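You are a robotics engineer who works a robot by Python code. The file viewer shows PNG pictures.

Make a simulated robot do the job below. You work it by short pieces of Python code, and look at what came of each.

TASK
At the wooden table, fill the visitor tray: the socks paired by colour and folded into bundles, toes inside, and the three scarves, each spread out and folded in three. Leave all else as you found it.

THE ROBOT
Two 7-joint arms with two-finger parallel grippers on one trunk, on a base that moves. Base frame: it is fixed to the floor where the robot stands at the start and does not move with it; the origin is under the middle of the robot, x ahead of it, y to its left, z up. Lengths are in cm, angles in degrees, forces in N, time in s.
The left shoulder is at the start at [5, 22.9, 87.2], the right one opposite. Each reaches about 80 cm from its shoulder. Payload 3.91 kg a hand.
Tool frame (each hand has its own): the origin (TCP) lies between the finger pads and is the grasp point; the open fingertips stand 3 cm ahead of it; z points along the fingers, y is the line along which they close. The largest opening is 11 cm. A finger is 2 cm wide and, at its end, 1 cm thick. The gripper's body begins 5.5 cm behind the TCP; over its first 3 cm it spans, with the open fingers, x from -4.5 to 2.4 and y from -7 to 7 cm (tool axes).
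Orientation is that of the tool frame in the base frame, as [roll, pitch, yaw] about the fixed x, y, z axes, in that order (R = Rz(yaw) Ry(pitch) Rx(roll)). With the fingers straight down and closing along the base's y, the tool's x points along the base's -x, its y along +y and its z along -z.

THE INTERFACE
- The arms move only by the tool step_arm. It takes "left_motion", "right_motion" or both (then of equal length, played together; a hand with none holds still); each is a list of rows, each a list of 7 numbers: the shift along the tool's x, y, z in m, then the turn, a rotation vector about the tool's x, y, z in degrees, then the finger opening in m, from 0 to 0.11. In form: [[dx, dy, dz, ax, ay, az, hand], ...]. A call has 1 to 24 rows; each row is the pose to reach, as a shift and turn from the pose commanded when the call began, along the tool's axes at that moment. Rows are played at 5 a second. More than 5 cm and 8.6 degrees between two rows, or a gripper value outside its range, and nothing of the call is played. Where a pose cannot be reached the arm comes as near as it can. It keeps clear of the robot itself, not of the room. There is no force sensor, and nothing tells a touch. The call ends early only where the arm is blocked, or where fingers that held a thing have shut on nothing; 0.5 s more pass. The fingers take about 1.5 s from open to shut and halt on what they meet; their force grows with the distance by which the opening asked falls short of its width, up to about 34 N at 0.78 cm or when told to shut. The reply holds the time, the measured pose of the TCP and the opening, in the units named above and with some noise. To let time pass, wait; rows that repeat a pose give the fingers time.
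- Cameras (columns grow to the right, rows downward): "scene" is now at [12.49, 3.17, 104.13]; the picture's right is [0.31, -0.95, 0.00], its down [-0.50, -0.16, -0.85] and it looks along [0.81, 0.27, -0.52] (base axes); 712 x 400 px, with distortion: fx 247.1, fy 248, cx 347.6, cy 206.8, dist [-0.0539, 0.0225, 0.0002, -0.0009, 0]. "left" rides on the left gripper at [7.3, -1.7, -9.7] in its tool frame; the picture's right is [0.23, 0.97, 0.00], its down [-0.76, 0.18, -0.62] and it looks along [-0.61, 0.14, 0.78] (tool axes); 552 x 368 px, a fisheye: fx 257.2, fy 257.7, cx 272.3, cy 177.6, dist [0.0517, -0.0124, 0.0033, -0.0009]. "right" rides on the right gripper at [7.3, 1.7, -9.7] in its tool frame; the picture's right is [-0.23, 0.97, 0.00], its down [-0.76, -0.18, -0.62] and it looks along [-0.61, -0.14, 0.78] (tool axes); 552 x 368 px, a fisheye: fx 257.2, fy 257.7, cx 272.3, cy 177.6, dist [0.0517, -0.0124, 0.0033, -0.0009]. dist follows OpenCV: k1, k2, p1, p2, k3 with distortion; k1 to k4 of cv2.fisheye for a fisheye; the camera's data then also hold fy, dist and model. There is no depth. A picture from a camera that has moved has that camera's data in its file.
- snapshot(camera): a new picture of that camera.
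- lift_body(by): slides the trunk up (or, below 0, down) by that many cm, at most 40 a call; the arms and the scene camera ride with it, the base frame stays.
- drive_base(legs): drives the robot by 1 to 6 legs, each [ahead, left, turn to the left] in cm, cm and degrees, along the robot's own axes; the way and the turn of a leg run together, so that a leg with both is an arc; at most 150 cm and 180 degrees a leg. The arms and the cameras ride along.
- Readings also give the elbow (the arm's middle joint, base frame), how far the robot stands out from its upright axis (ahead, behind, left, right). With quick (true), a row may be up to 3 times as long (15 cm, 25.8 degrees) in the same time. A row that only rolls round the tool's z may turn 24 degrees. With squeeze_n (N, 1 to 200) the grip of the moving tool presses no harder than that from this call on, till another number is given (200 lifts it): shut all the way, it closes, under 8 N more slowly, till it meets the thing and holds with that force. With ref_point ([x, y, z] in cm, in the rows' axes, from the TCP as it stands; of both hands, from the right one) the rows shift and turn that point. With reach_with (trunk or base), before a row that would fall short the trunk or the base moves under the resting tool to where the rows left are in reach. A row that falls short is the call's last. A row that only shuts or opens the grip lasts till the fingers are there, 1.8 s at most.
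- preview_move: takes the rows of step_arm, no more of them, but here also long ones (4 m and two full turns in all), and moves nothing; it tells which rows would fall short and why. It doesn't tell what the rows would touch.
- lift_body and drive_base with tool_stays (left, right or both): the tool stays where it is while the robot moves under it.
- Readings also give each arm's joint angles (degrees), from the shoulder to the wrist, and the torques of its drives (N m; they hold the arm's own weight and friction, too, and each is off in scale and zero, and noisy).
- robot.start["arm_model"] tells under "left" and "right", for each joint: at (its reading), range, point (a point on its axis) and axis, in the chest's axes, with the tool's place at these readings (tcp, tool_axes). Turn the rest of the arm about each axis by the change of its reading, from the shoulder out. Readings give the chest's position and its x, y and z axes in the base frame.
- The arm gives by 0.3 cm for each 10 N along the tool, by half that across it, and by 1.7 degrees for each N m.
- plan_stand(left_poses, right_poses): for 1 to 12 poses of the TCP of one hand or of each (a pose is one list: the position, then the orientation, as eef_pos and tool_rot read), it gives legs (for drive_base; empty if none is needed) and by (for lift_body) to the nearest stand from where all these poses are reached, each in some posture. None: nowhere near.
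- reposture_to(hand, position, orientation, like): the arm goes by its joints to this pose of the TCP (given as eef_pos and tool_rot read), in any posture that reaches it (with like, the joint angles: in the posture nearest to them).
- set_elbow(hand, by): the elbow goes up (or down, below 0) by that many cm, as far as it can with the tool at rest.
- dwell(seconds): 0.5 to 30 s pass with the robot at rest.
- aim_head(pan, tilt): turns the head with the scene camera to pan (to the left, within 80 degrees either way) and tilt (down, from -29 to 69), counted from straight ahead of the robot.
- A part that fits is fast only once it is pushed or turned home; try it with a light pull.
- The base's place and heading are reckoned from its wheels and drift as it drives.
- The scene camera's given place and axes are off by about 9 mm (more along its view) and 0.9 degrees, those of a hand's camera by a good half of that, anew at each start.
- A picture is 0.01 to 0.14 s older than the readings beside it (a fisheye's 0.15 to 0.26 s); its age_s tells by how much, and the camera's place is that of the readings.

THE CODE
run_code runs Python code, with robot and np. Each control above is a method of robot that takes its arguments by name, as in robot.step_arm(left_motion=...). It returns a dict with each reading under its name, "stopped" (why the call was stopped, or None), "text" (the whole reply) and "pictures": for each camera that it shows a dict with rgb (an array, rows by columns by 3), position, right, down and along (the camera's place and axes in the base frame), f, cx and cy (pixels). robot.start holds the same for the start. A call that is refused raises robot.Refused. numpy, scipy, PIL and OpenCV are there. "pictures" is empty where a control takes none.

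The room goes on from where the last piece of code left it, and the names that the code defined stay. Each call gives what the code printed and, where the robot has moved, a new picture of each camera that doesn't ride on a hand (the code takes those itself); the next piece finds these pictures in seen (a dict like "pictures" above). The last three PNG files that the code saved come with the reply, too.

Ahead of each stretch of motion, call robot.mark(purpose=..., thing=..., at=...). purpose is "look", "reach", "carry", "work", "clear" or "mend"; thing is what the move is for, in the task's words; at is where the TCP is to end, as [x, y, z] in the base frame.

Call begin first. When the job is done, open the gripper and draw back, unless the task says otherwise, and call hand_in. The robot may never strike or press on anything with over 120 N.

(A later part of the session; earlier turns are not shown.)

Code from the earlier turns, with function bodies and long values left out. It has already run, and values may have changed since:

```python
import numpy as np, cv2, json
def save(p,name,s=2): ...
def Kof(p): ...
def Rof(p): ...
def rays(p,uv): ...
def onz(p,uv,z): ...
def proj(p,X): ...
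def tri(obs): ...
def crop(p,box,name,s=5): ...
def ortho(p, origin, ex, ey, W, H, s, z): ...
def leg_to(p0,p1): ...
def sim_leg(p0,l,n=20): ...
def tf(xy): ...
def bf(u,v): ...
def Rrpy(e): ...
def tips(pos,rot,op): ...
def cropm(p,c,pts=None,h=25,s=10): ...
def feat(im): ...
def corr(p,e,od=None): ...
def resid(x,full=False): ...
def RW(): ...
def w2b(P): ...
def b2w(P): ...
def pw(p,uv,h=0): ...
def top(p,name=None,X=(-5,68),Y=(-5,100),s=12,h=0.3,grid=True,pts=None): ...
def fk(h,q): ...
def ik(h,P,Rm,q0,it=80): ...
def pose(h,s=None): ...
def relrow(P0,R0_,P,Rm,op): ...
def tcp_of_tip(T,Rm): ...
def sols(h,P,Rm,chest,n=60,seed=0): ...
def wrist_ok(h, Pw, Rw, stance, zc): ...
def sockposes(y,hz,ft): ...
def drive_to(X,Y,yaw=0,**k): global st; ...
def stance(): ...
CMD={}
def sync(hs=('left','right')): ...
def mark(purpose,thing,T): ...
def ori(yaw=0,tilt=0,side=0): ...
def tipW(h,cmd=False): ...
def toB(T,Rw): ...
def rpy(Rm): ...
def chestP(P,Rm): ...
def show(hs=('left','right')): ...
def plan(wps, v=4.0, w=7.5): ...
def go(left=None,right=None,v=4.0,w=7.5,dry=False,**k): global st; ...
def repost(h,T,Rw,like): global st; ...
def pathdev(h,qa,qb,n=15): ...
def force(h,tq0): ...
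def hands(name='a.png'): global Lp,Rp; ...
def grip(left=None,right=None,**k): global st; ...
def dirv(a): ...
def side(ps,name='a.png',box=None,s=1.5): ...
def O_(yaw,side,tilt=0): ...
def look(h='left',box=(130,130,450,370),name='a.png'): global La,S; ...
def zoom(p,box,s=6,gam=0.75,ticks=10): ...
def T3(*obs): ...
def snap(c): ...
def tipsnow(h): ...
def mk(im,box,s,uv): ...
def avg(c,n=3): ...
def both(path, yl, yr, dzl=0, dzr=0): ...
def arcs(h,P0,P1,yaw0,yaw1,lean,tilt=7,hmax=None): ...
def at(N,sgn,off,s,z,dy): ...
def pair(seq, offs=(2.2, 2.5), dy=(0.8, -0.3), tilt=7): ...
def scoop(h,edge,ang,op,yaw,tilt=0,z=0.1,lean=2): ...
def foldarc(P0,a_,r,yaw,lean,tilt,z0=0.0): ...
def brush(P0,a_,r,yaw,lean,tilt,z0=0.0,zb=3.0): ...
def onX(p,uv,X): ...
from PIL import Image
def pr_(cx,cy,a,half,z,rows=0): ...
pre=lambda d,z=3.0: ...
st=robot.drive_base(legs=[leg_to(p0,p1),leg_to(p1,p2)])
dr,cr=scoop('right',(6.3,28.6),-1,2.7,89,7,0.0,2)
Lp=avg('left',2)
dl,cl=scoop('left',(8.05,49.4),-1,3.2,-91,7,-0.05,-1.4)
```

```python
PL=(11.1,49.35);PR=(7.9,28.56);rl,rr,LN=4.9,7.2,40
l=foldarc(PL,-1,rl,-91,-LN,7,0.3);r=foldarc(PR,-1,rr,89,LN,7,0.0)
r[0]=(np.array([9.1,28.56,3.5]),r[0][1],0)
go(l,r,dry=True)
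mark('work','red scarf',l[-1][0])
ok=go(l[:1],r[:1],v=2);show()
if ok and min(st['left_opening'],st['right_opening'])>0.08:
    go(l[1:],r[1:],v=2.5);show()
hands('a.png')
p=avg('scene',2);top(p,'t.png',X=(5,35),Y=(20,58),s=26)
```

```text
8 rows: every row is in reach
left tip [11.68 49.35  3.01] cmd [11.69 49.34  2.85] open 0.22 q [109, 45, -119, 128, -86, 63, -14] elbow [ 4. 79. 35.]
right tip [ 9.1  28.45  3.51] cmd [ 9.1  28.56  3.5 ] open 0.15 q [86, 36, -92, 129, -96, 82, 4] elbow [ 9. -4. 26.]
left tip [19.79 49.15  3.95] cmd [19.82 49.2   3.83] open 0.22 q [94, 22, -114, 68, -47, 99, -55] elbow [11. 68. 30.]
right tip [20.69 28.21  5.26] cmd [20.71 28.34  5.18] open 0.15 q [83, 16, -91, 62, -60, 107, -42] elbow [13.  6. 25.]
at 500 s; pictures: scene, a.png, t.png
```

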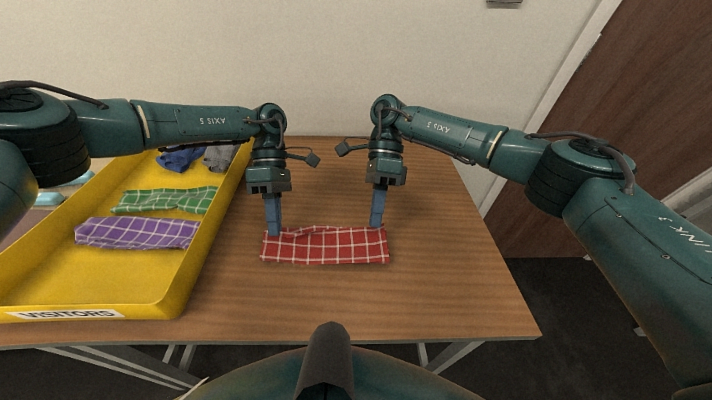

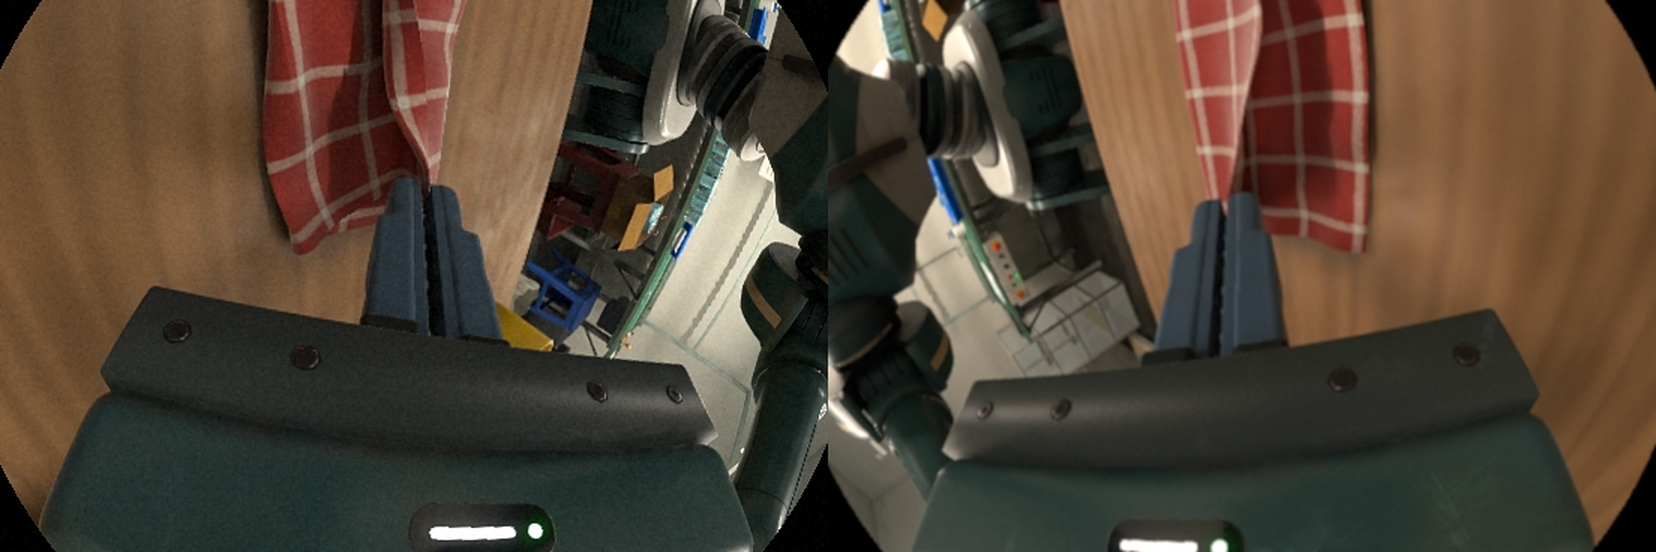

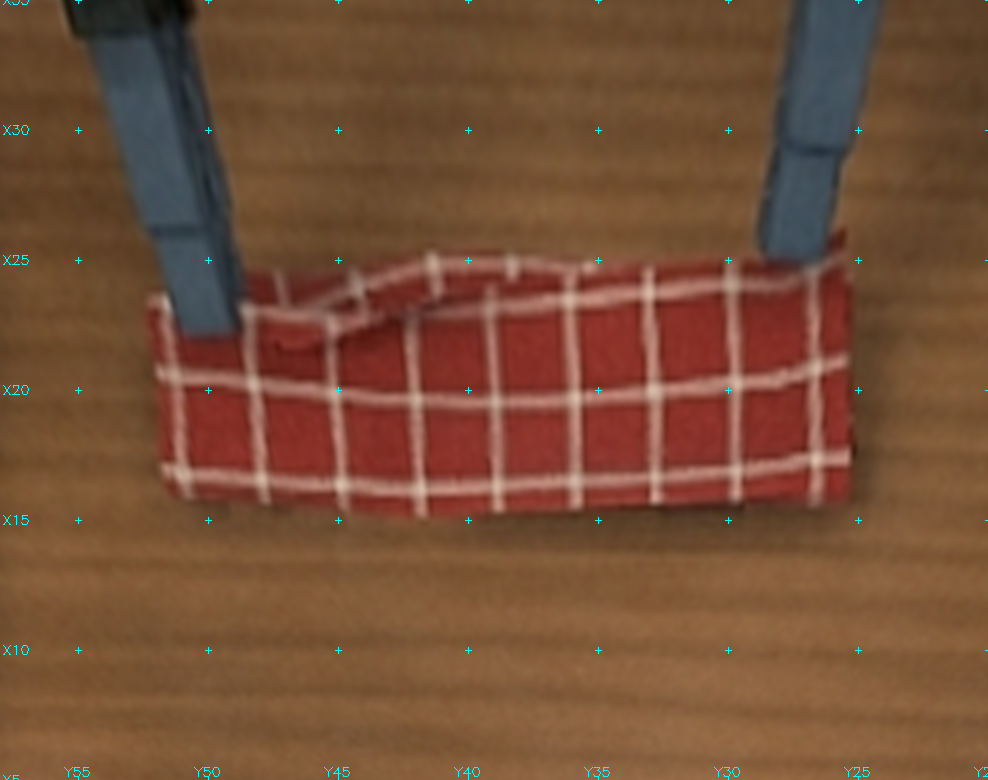

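```python
bl=[((20.3,49.2,3.5),O_(-91,-40,7),1.6,2),((22.2,49.1,3.0),O_(-91,-32,7),2.0),((25,49,3.3),O_(-91,-20,7),2.2),((26.5,48.5,6),O_(-91,-10,7),3),((24.5,47.6,8.5),O_(-91,-2,7),4)]
br=[((21.2,28.3,4.4),O_(89,40,7),1.6,2),((23,28.3,3.3),O_(89,32,7),2.0),((25.7,28.3,3.4),O_(89,20,7),2.2),((27,28.7,6),O_(89,10,7),3),((24.5,29.5,8.5),O_(89,2,7),4)]
go(bl,br,dry=True)
mark('work','red scarf',bl[2][0])
go(bl,br,v=2.2);show()
p=avg('scene',3);Lp=avg('left',2);Rp=avg('right',2)
a=top(Lp,None,X=(11,29),Y=(38,56),s=40,h=0.8);b=top(Rp,None,X=(11,29),Y=(22,40),s=40,h=0.8)
Image.fromarray(np.hstack([a,b])).save('t.png');Image.fromarray(zoom(p,(250,205,400,280),10)).save('s.png')
```

```text
10 rows: every row is in reach
left tip [24.44 47.54  8.61] cmd [24.5 47.6  8.5] open 4.06 q [111, 33, -114, 96, -68, 71, -36] elbow [ 8. 74. 37.]
right tip [24.57 29.37  8.49] cmd [24.5 29.5  8.5] open 4.0 q [93, 27, -91, 93, -83, 84, -23] elbow [11.  0. 30.]
at 503 s; pictures: scene, t.png, s.png
```

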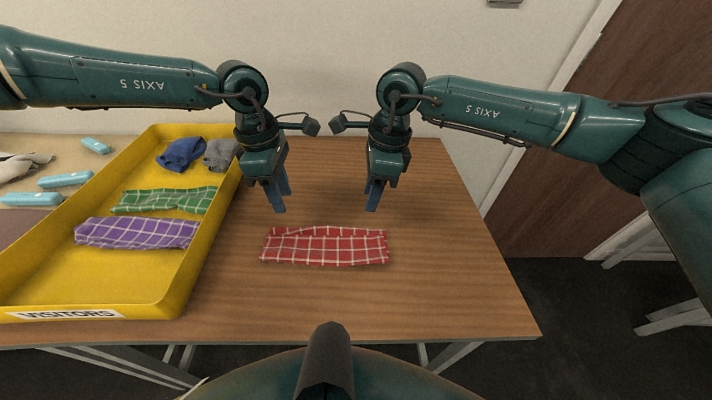

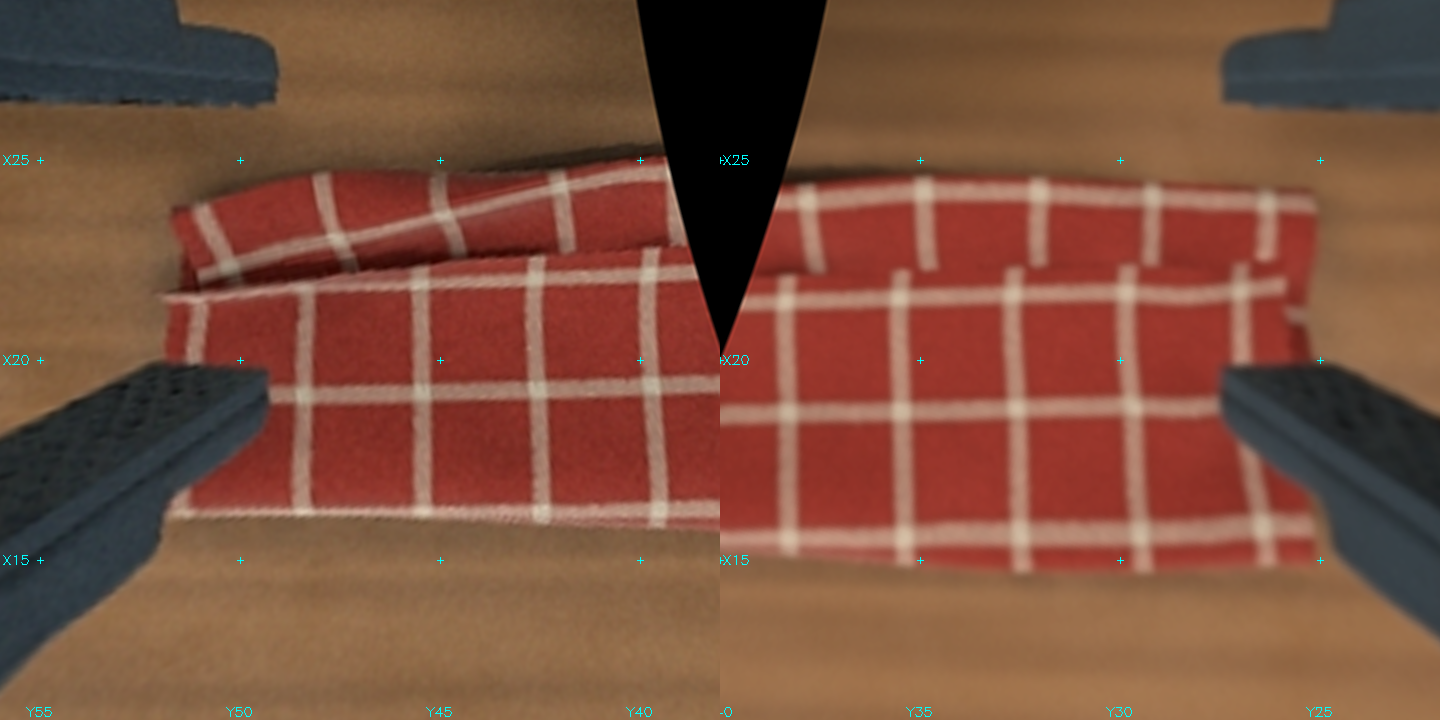

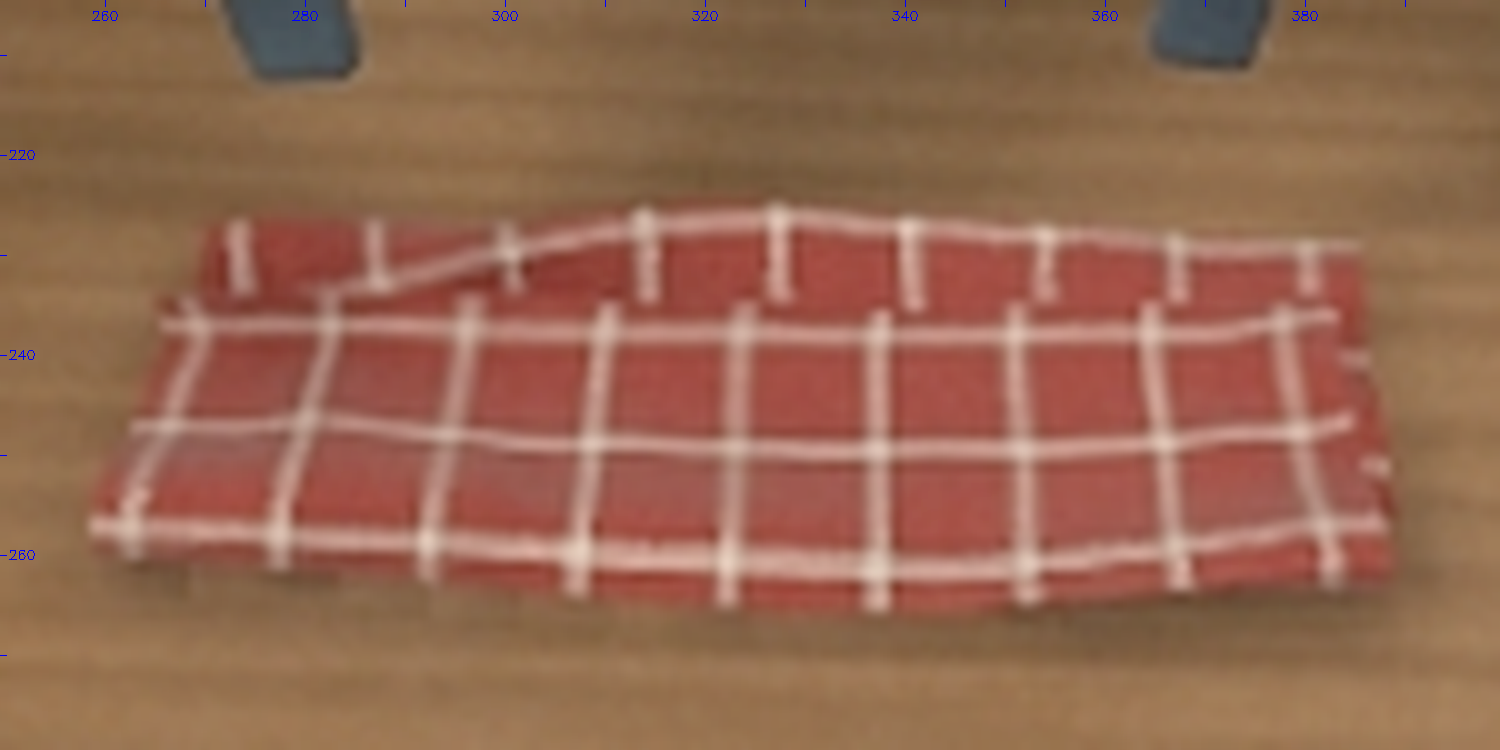

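```python
dl,cl=scoop('left',(25.4,47.6),180,4.9,-90,7,0.25,3.5);dr,cr=scoop('right',(25.1,29.4),180,4.6,90,7,0.1,3)
print(len(cl),len(cr))
mark('reach','red scarf',dl[0][0])
go(pre(dl,3.5)+dl,pre(dr,3.5)+dr,v=2.5);show()
Lp=avg('left',1);Rp=avg('right',1);side([Lp,Rp],'b.png')
```

```text
9 9
left tip [22.93 47.57  0.53] cmd [22.95 47.6   0.25] open 4.74 q [103, 32, -119, 97, -74, 63, -33] elbow [ 9. 73. 34.]
right tip [22.8  29.29  0.28] cmd [22.8 29.4  0.1] open 4.53 q [85, 28, -96, 95, -89, 77, -23] elbow [11. -0. 26.]
at 504 s; pictures: scene, b.png
```

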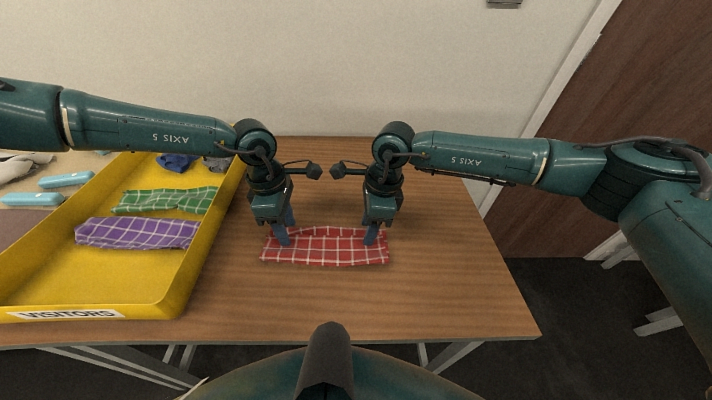

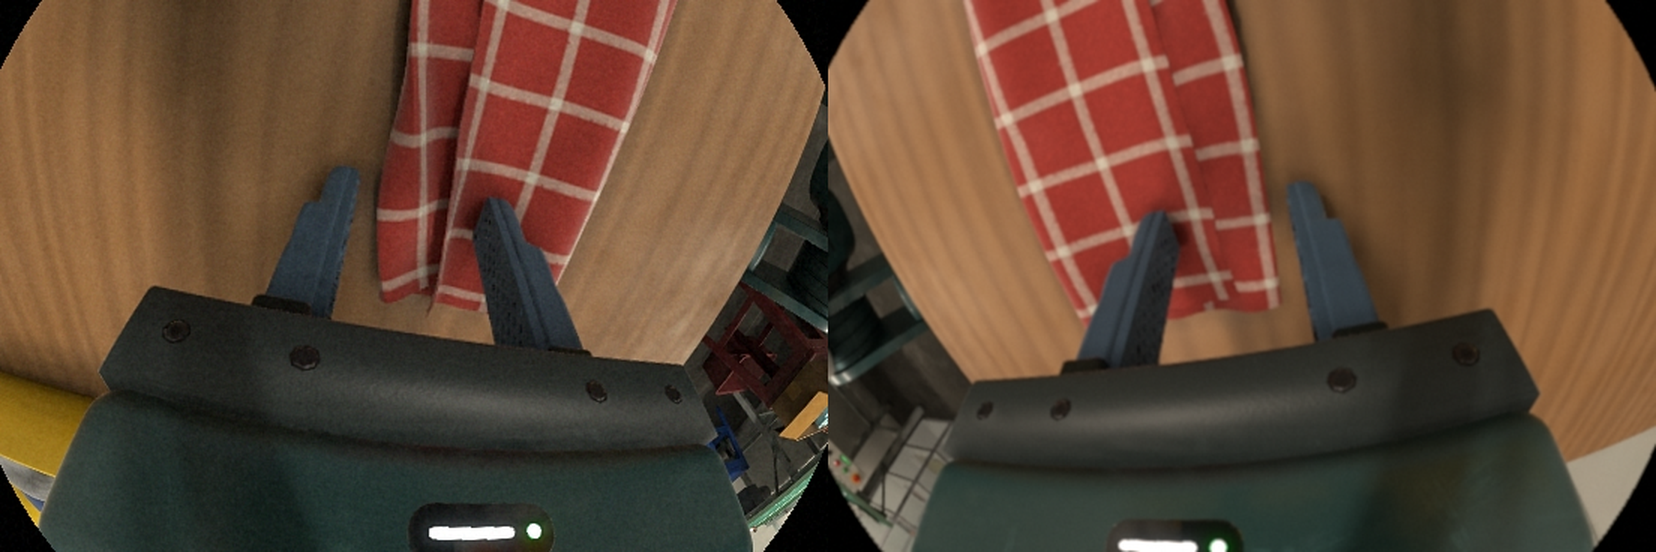

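```python
go(cl,cr,v=2);show()
hands('b.png')
if min(st['left_opening'],st['right_opening'])>0.15:
    mark('carry','red scarf',(19.5,47.7,16.5))
    l,r=both([(20,3,7,-2,0,2),(19,9,7,-2,0),(19.5,16.5,7,-2,0)],47.7,29.3,0.2,0)
    go(l,r,v=2.5);show()
    p=avg('scene',2);Image.fromarray(zoom(p,(210,110,440,260),6)).save('s.png');hands('a.png')
```

```text
left tip [20.63 47.51  0.48] cmd [20.65 47.6   0.25] open 0.31 q [104, 34, -120, 103, -76, 61, -29] elbow [ 8. 74. 34.]
right tip [20.67 29.37  0.33] cmd [20.65 29.4   0.1 ] open 0.28 q [86, 30, -96, 100, -90, 76, -20] elbow [10. -1. 26.]
left tip [19.48 47.65 16.87] cmd [19.5 47.7 16.7] open 0.28 q [121, 38, -110, 105, -61, 79, -30] elbow [ 4. 76. 41.]
right tip [19.47 29.28 16.56] cmd [19.5 29.3 16.5] open 0.28 q [102, 30, -86, 102, -74, 91, -17] elbow [10. -1. 34.]
at 514 s; pictures: scene, b.png, s.png, a.png
```

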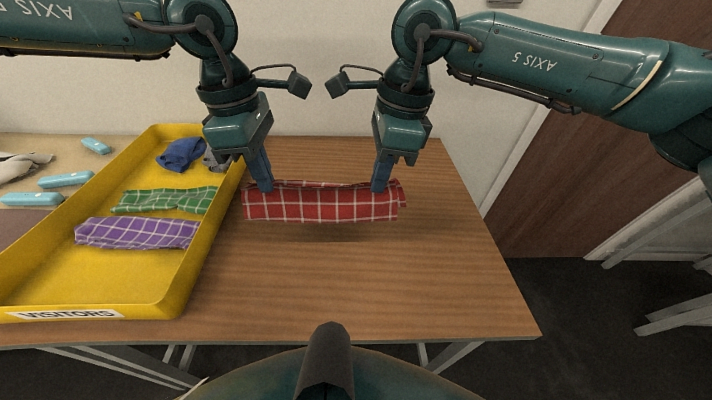

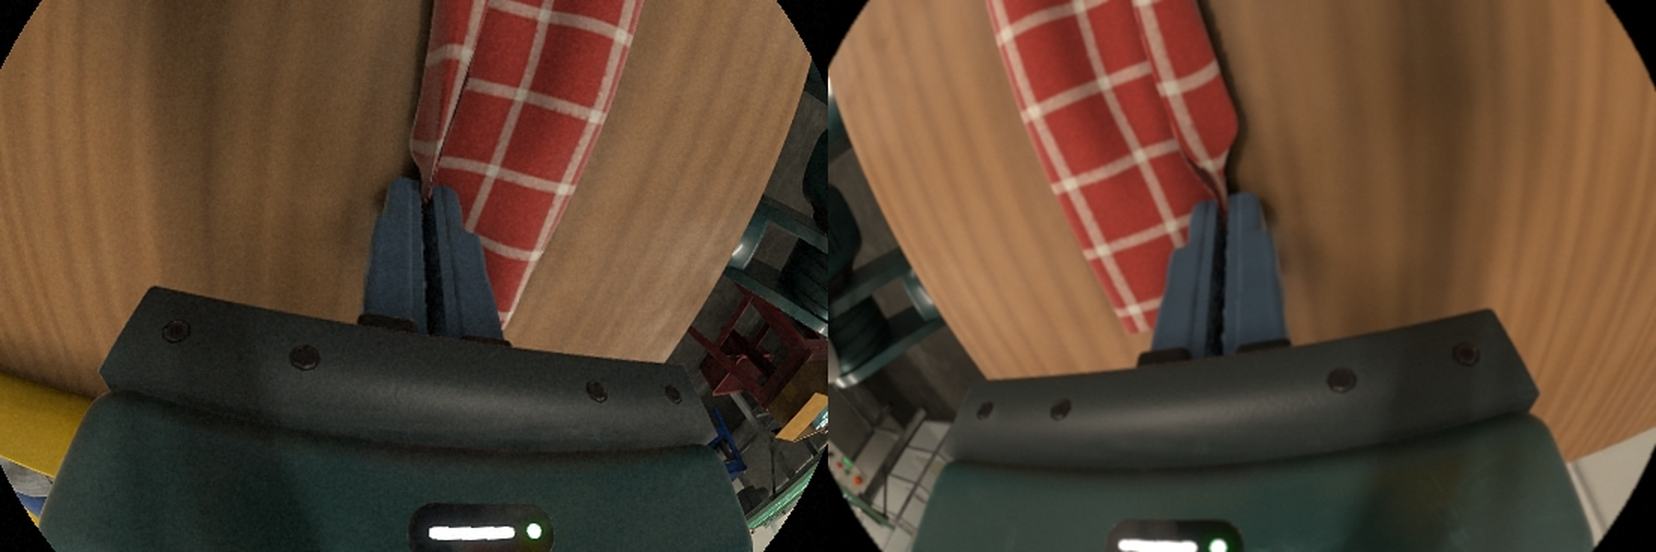

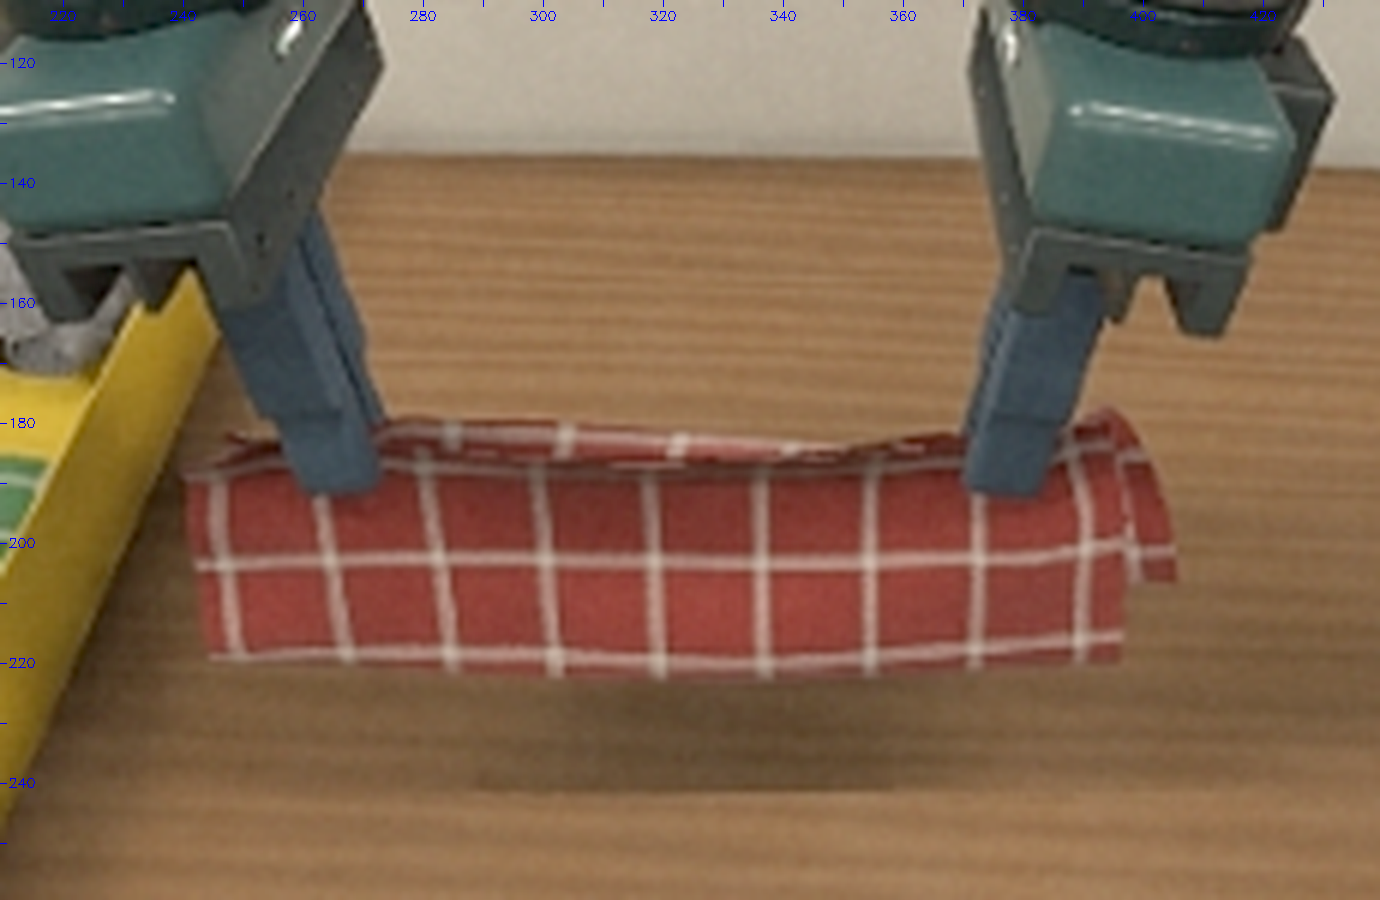

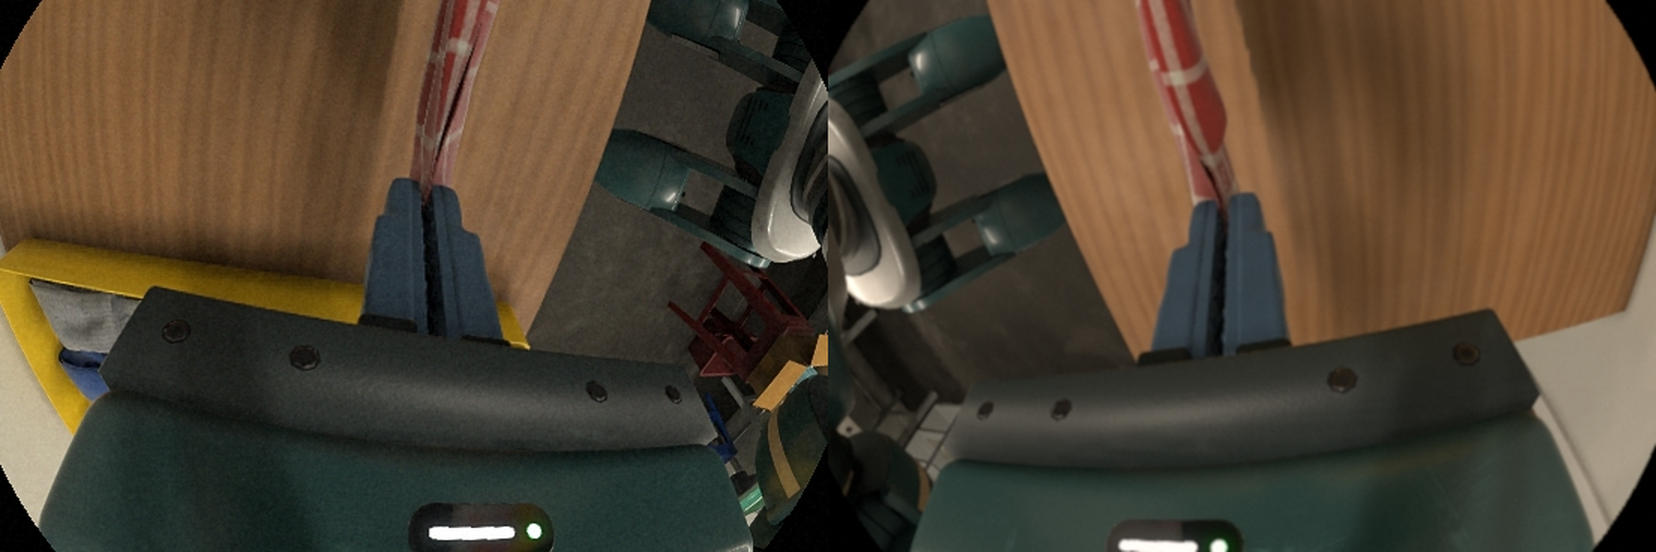

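```python
mark('carry','red scarf',(10.6,86.5,16.7))
drive_to(-31.5,74.3,0.6);show()
p=avg('scene',2);Image.fromarray(p['rgb']).resize((1424,800),Image.LANCZOS).save('s.png')
Lp=avg('left',2);Rp=avg('right',2)
a=top(Lp,None,X=(-2,38),Y=(77,97),s=20,h=0.8);b=top(Rp,None,X=(-2,38),Y=(56,76),s=20,h=0.8)
c=top(Lp,None,X=(-2,38),Y=(77,97),s=20,h=7);d=top(Rp,None,X=(-2,38),Y=(56,76),s=20,h=7)
Image.fromarray(np.hstack([a,b,c,d])).save('t.png')
```

```text
stopped None at [-31.21  72.09   0.1   28.39]
left tip [11.21 84.63 16.85] cmd [11.21 84.63 16.85] open 0.28 q [121, 38, -110, 105, -61, 79, -30] elbow [ -4. 113.  41.]
right tip [11.1  66.28 16.57] cmd [11.1  66.28 16.57] open 0.28 q [102, 30, -86, 102, -74, 91, -17] elbow [ 1. 36. 34.]
at 518 s; pictures: scene, s.png, t.png
```

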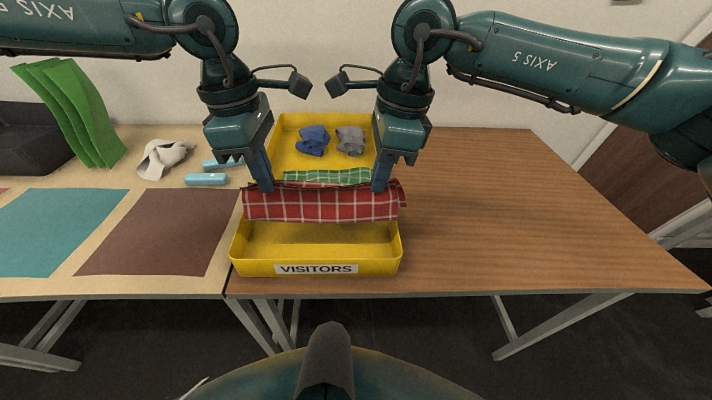

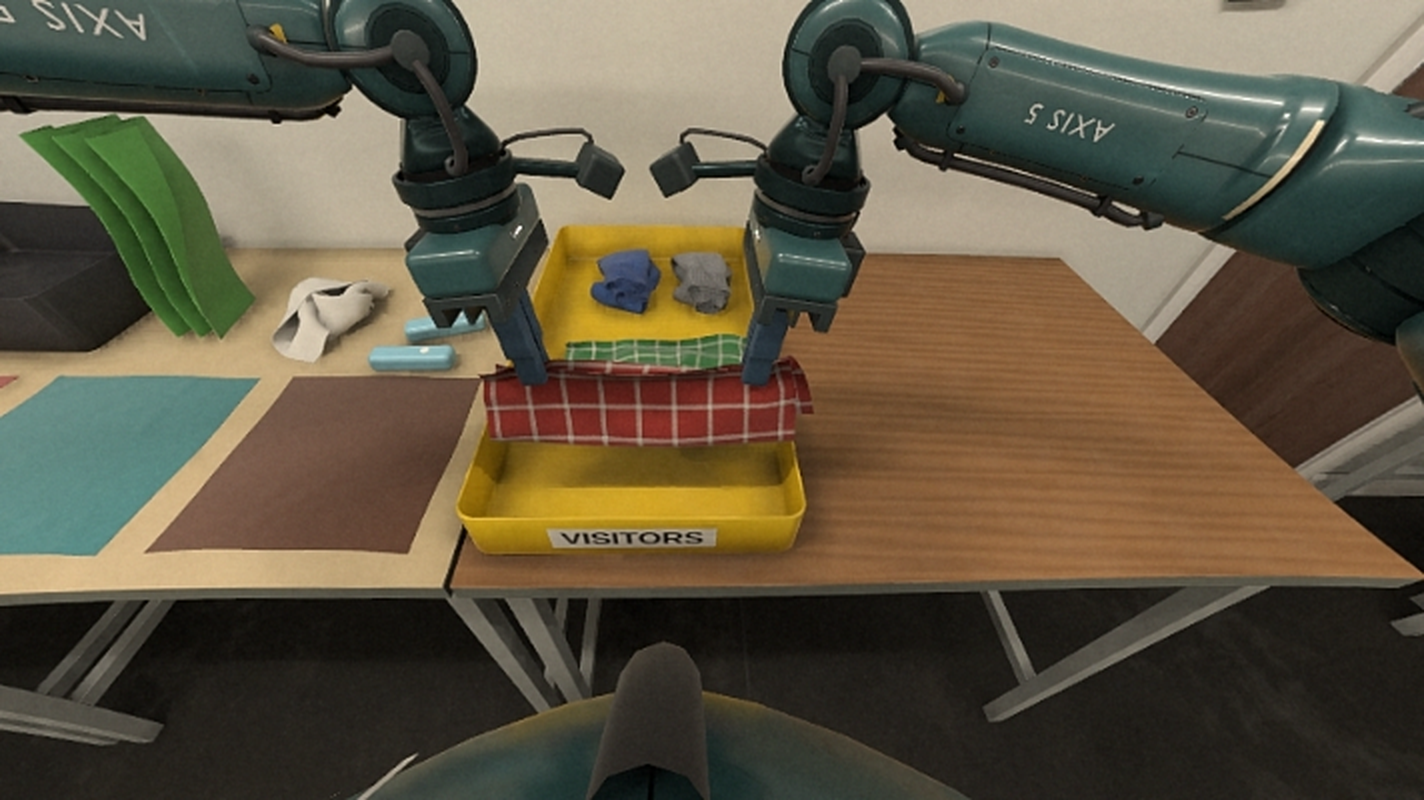

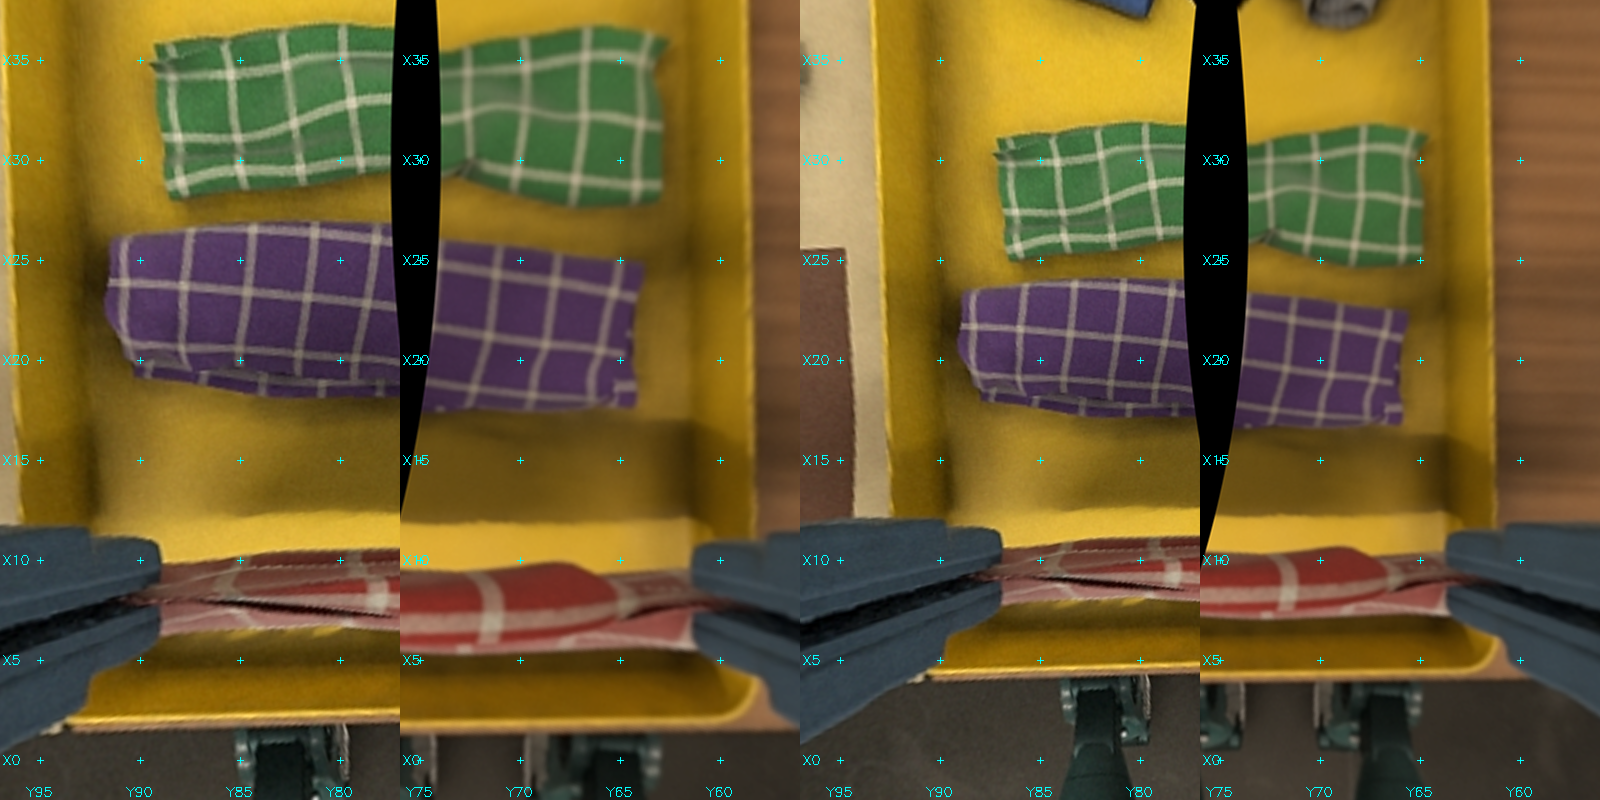

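```python
mark('carry','red scarf',(12.2,86.1,2.0))
l,r=both([(9.2,11,7,-8,0),(8.2,6.8,7,-12,0,2),(9.3,4.3,7,-12,0,2),(11,2.5,7,-10,0),(12.2,1.8,7,-8,0,2)],86.1,67.7,0.2,0)
go(l,r,dry=True)
go(l,r,v=2.5);show();hands('a.png')
```

```text
9 rows: every row is in reach
left tip [12.18 86.13  1.95] cmd [12.2 86.1  2. ] open 0.28 q [104, 36, -118, 100, -70, 68, -35] elbow [ -1. 112.  34.]
right tip [12.2  67.71  1.76] cmd [12.2 67.7  1.8] open 0.28 q [86, 26, -94, 94, -84, 81, -23] elbow [ 3. 38. 26.]
at 521 s; pictures: scene, a.png
```

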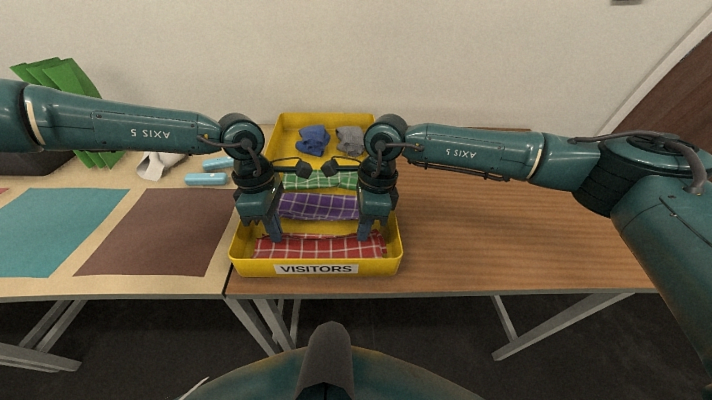

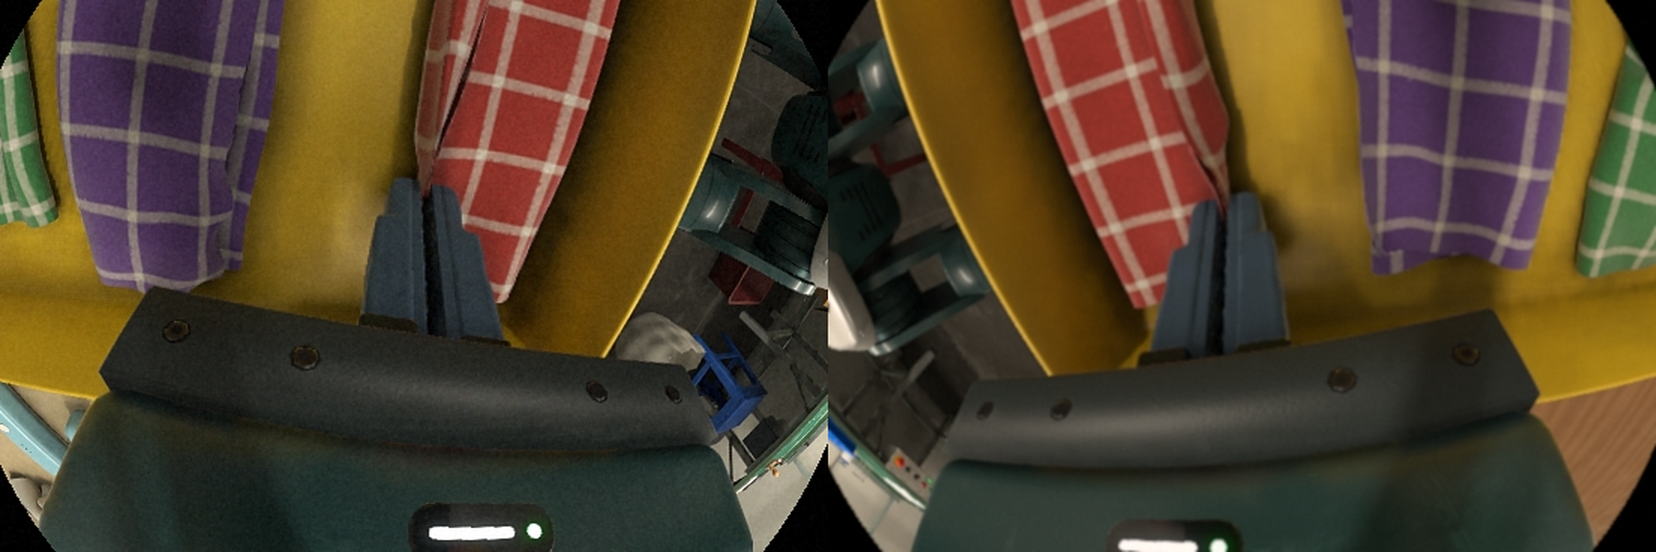

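```python
mark('clear','red scarf',(14.3,86.1,2.1))
l,r=both([(12.9,1.8,7,-5,1.8,2),(13.7,1.9,7,-1,3.2,2),(14.4,2.1,7,4,4.5,3)],86.1,67.7,0.2,0)
go(l,r,v=2.5);show();Lp=avg('left',2);Rp=avg('right',2);side([Lp,Rp])
p=avg('scene',2);Image.fromarray(zoom(p,(240,185,400,275),9)).save('s.png')
```

```text
left tip [14.37 86.1   2.34] cmd [14.4 86.1  2.3] open 4.53 q [108, 37, -121, 106, -82, 59, -26] elbow [ -1. 113.  35.]
right tip [14.41 67.69  2.1 ] cmd [14.4 67.7  2.1] open 4.46 q [88, 28, -96, 101, -95, 76, -16] elbow [ 3. 37. 27.]
at 523 s; pictures: scene, a.png, s.png
```

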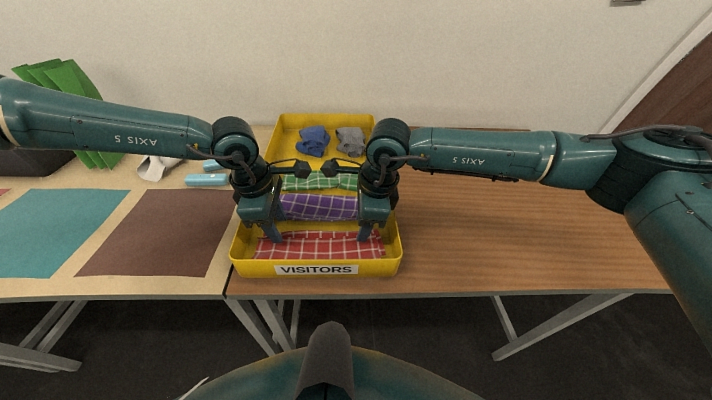

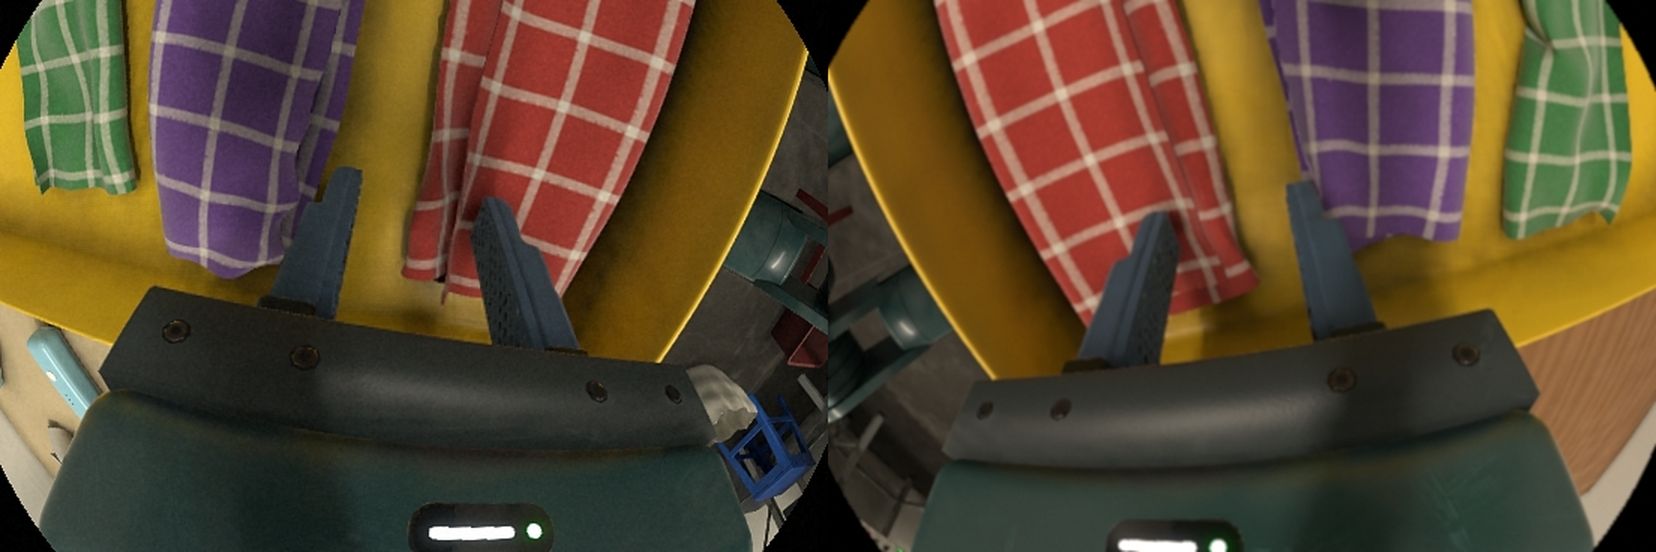

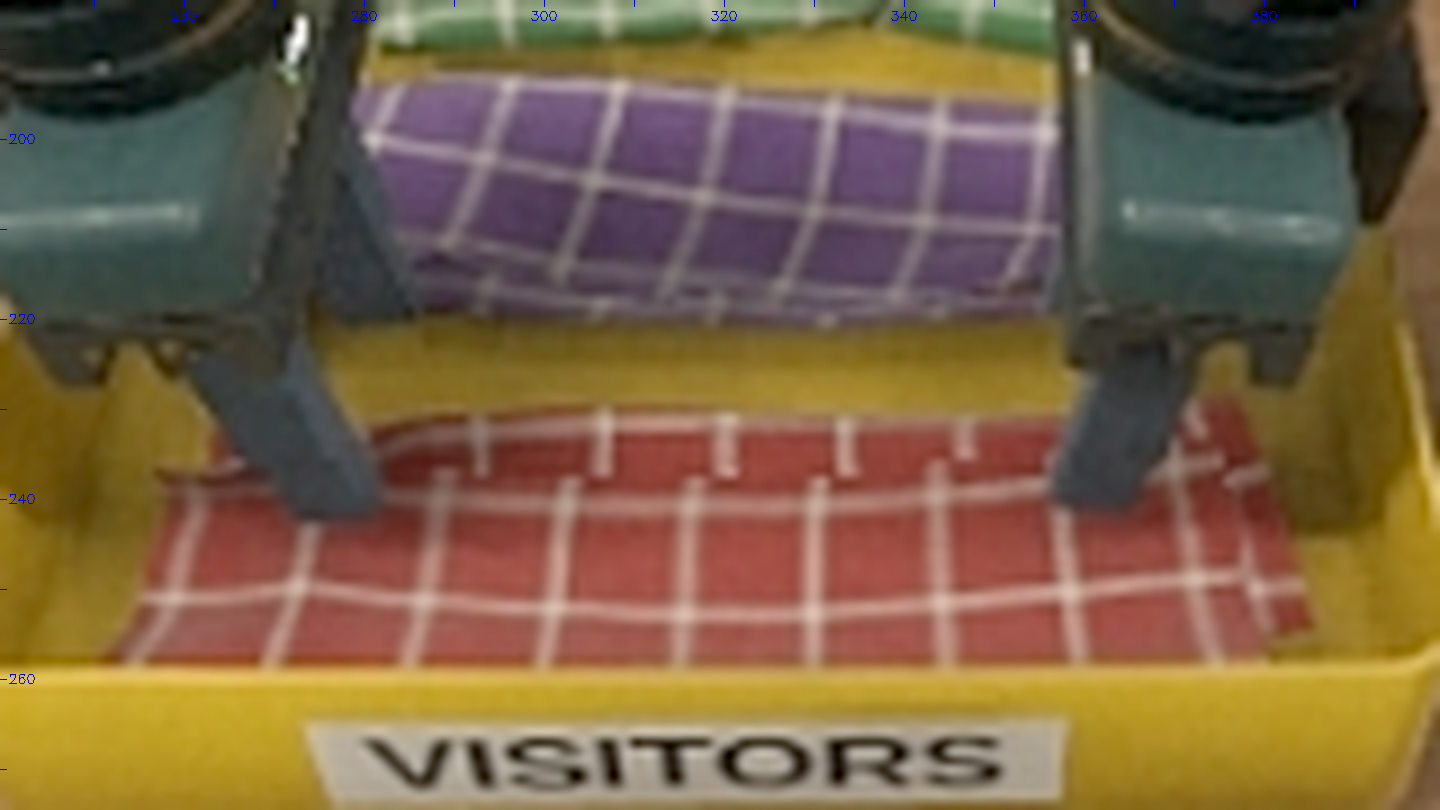

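```python
mark('clear','red scarf',(17,94,24))
l=[((15,86.1,5),O_(-90,4,7),4.5,2),((16,88,13),O_(-90,4,9),5.5),((17,94,24),O_(-90,4,18),7)]
r=[((15,67.7,5),O_(90,-4,7),4.5,2),((16,65.8,13),O_(90,-4,9),5.5),((17,59,24),O_(90,-4,18),7)]
go(l,r,dry=True)
go(l,r,v=3.5);show()
p=avg('scene',5);Lp=avg('left',3);Rp=avg('right',3)
Image.fromarray(zoom(p,(220,105,415,285),6)).save('s.png');side([Lp,Rp])
a=top(Lp,None,X=(0,62),Y=(58,96),s=16,h=1.5);b=top(Rp,None,X=(0,62),Y=(58,96),s=16,h=1.5)
Image.fromarray(np.hstack([a,b])).save('t.png')
```

```text
9 rows: every row is in reach
left tip [16.99 94.06 23.99] cmd [17. 94. 24.] open 6.97 q [124, 51, -106, 93, -58, 84, -49] elbow [ -8. 118.  39.]
right tip [17.01 59.03 24.  ] cmd [17. 59. 24.] open 6.97 q [104, 42, -80, 94, -71, 92, -33] elbow [-2. 30. 35.]
at 525 s; pictures: scene, s.png, a.png, t.png
```

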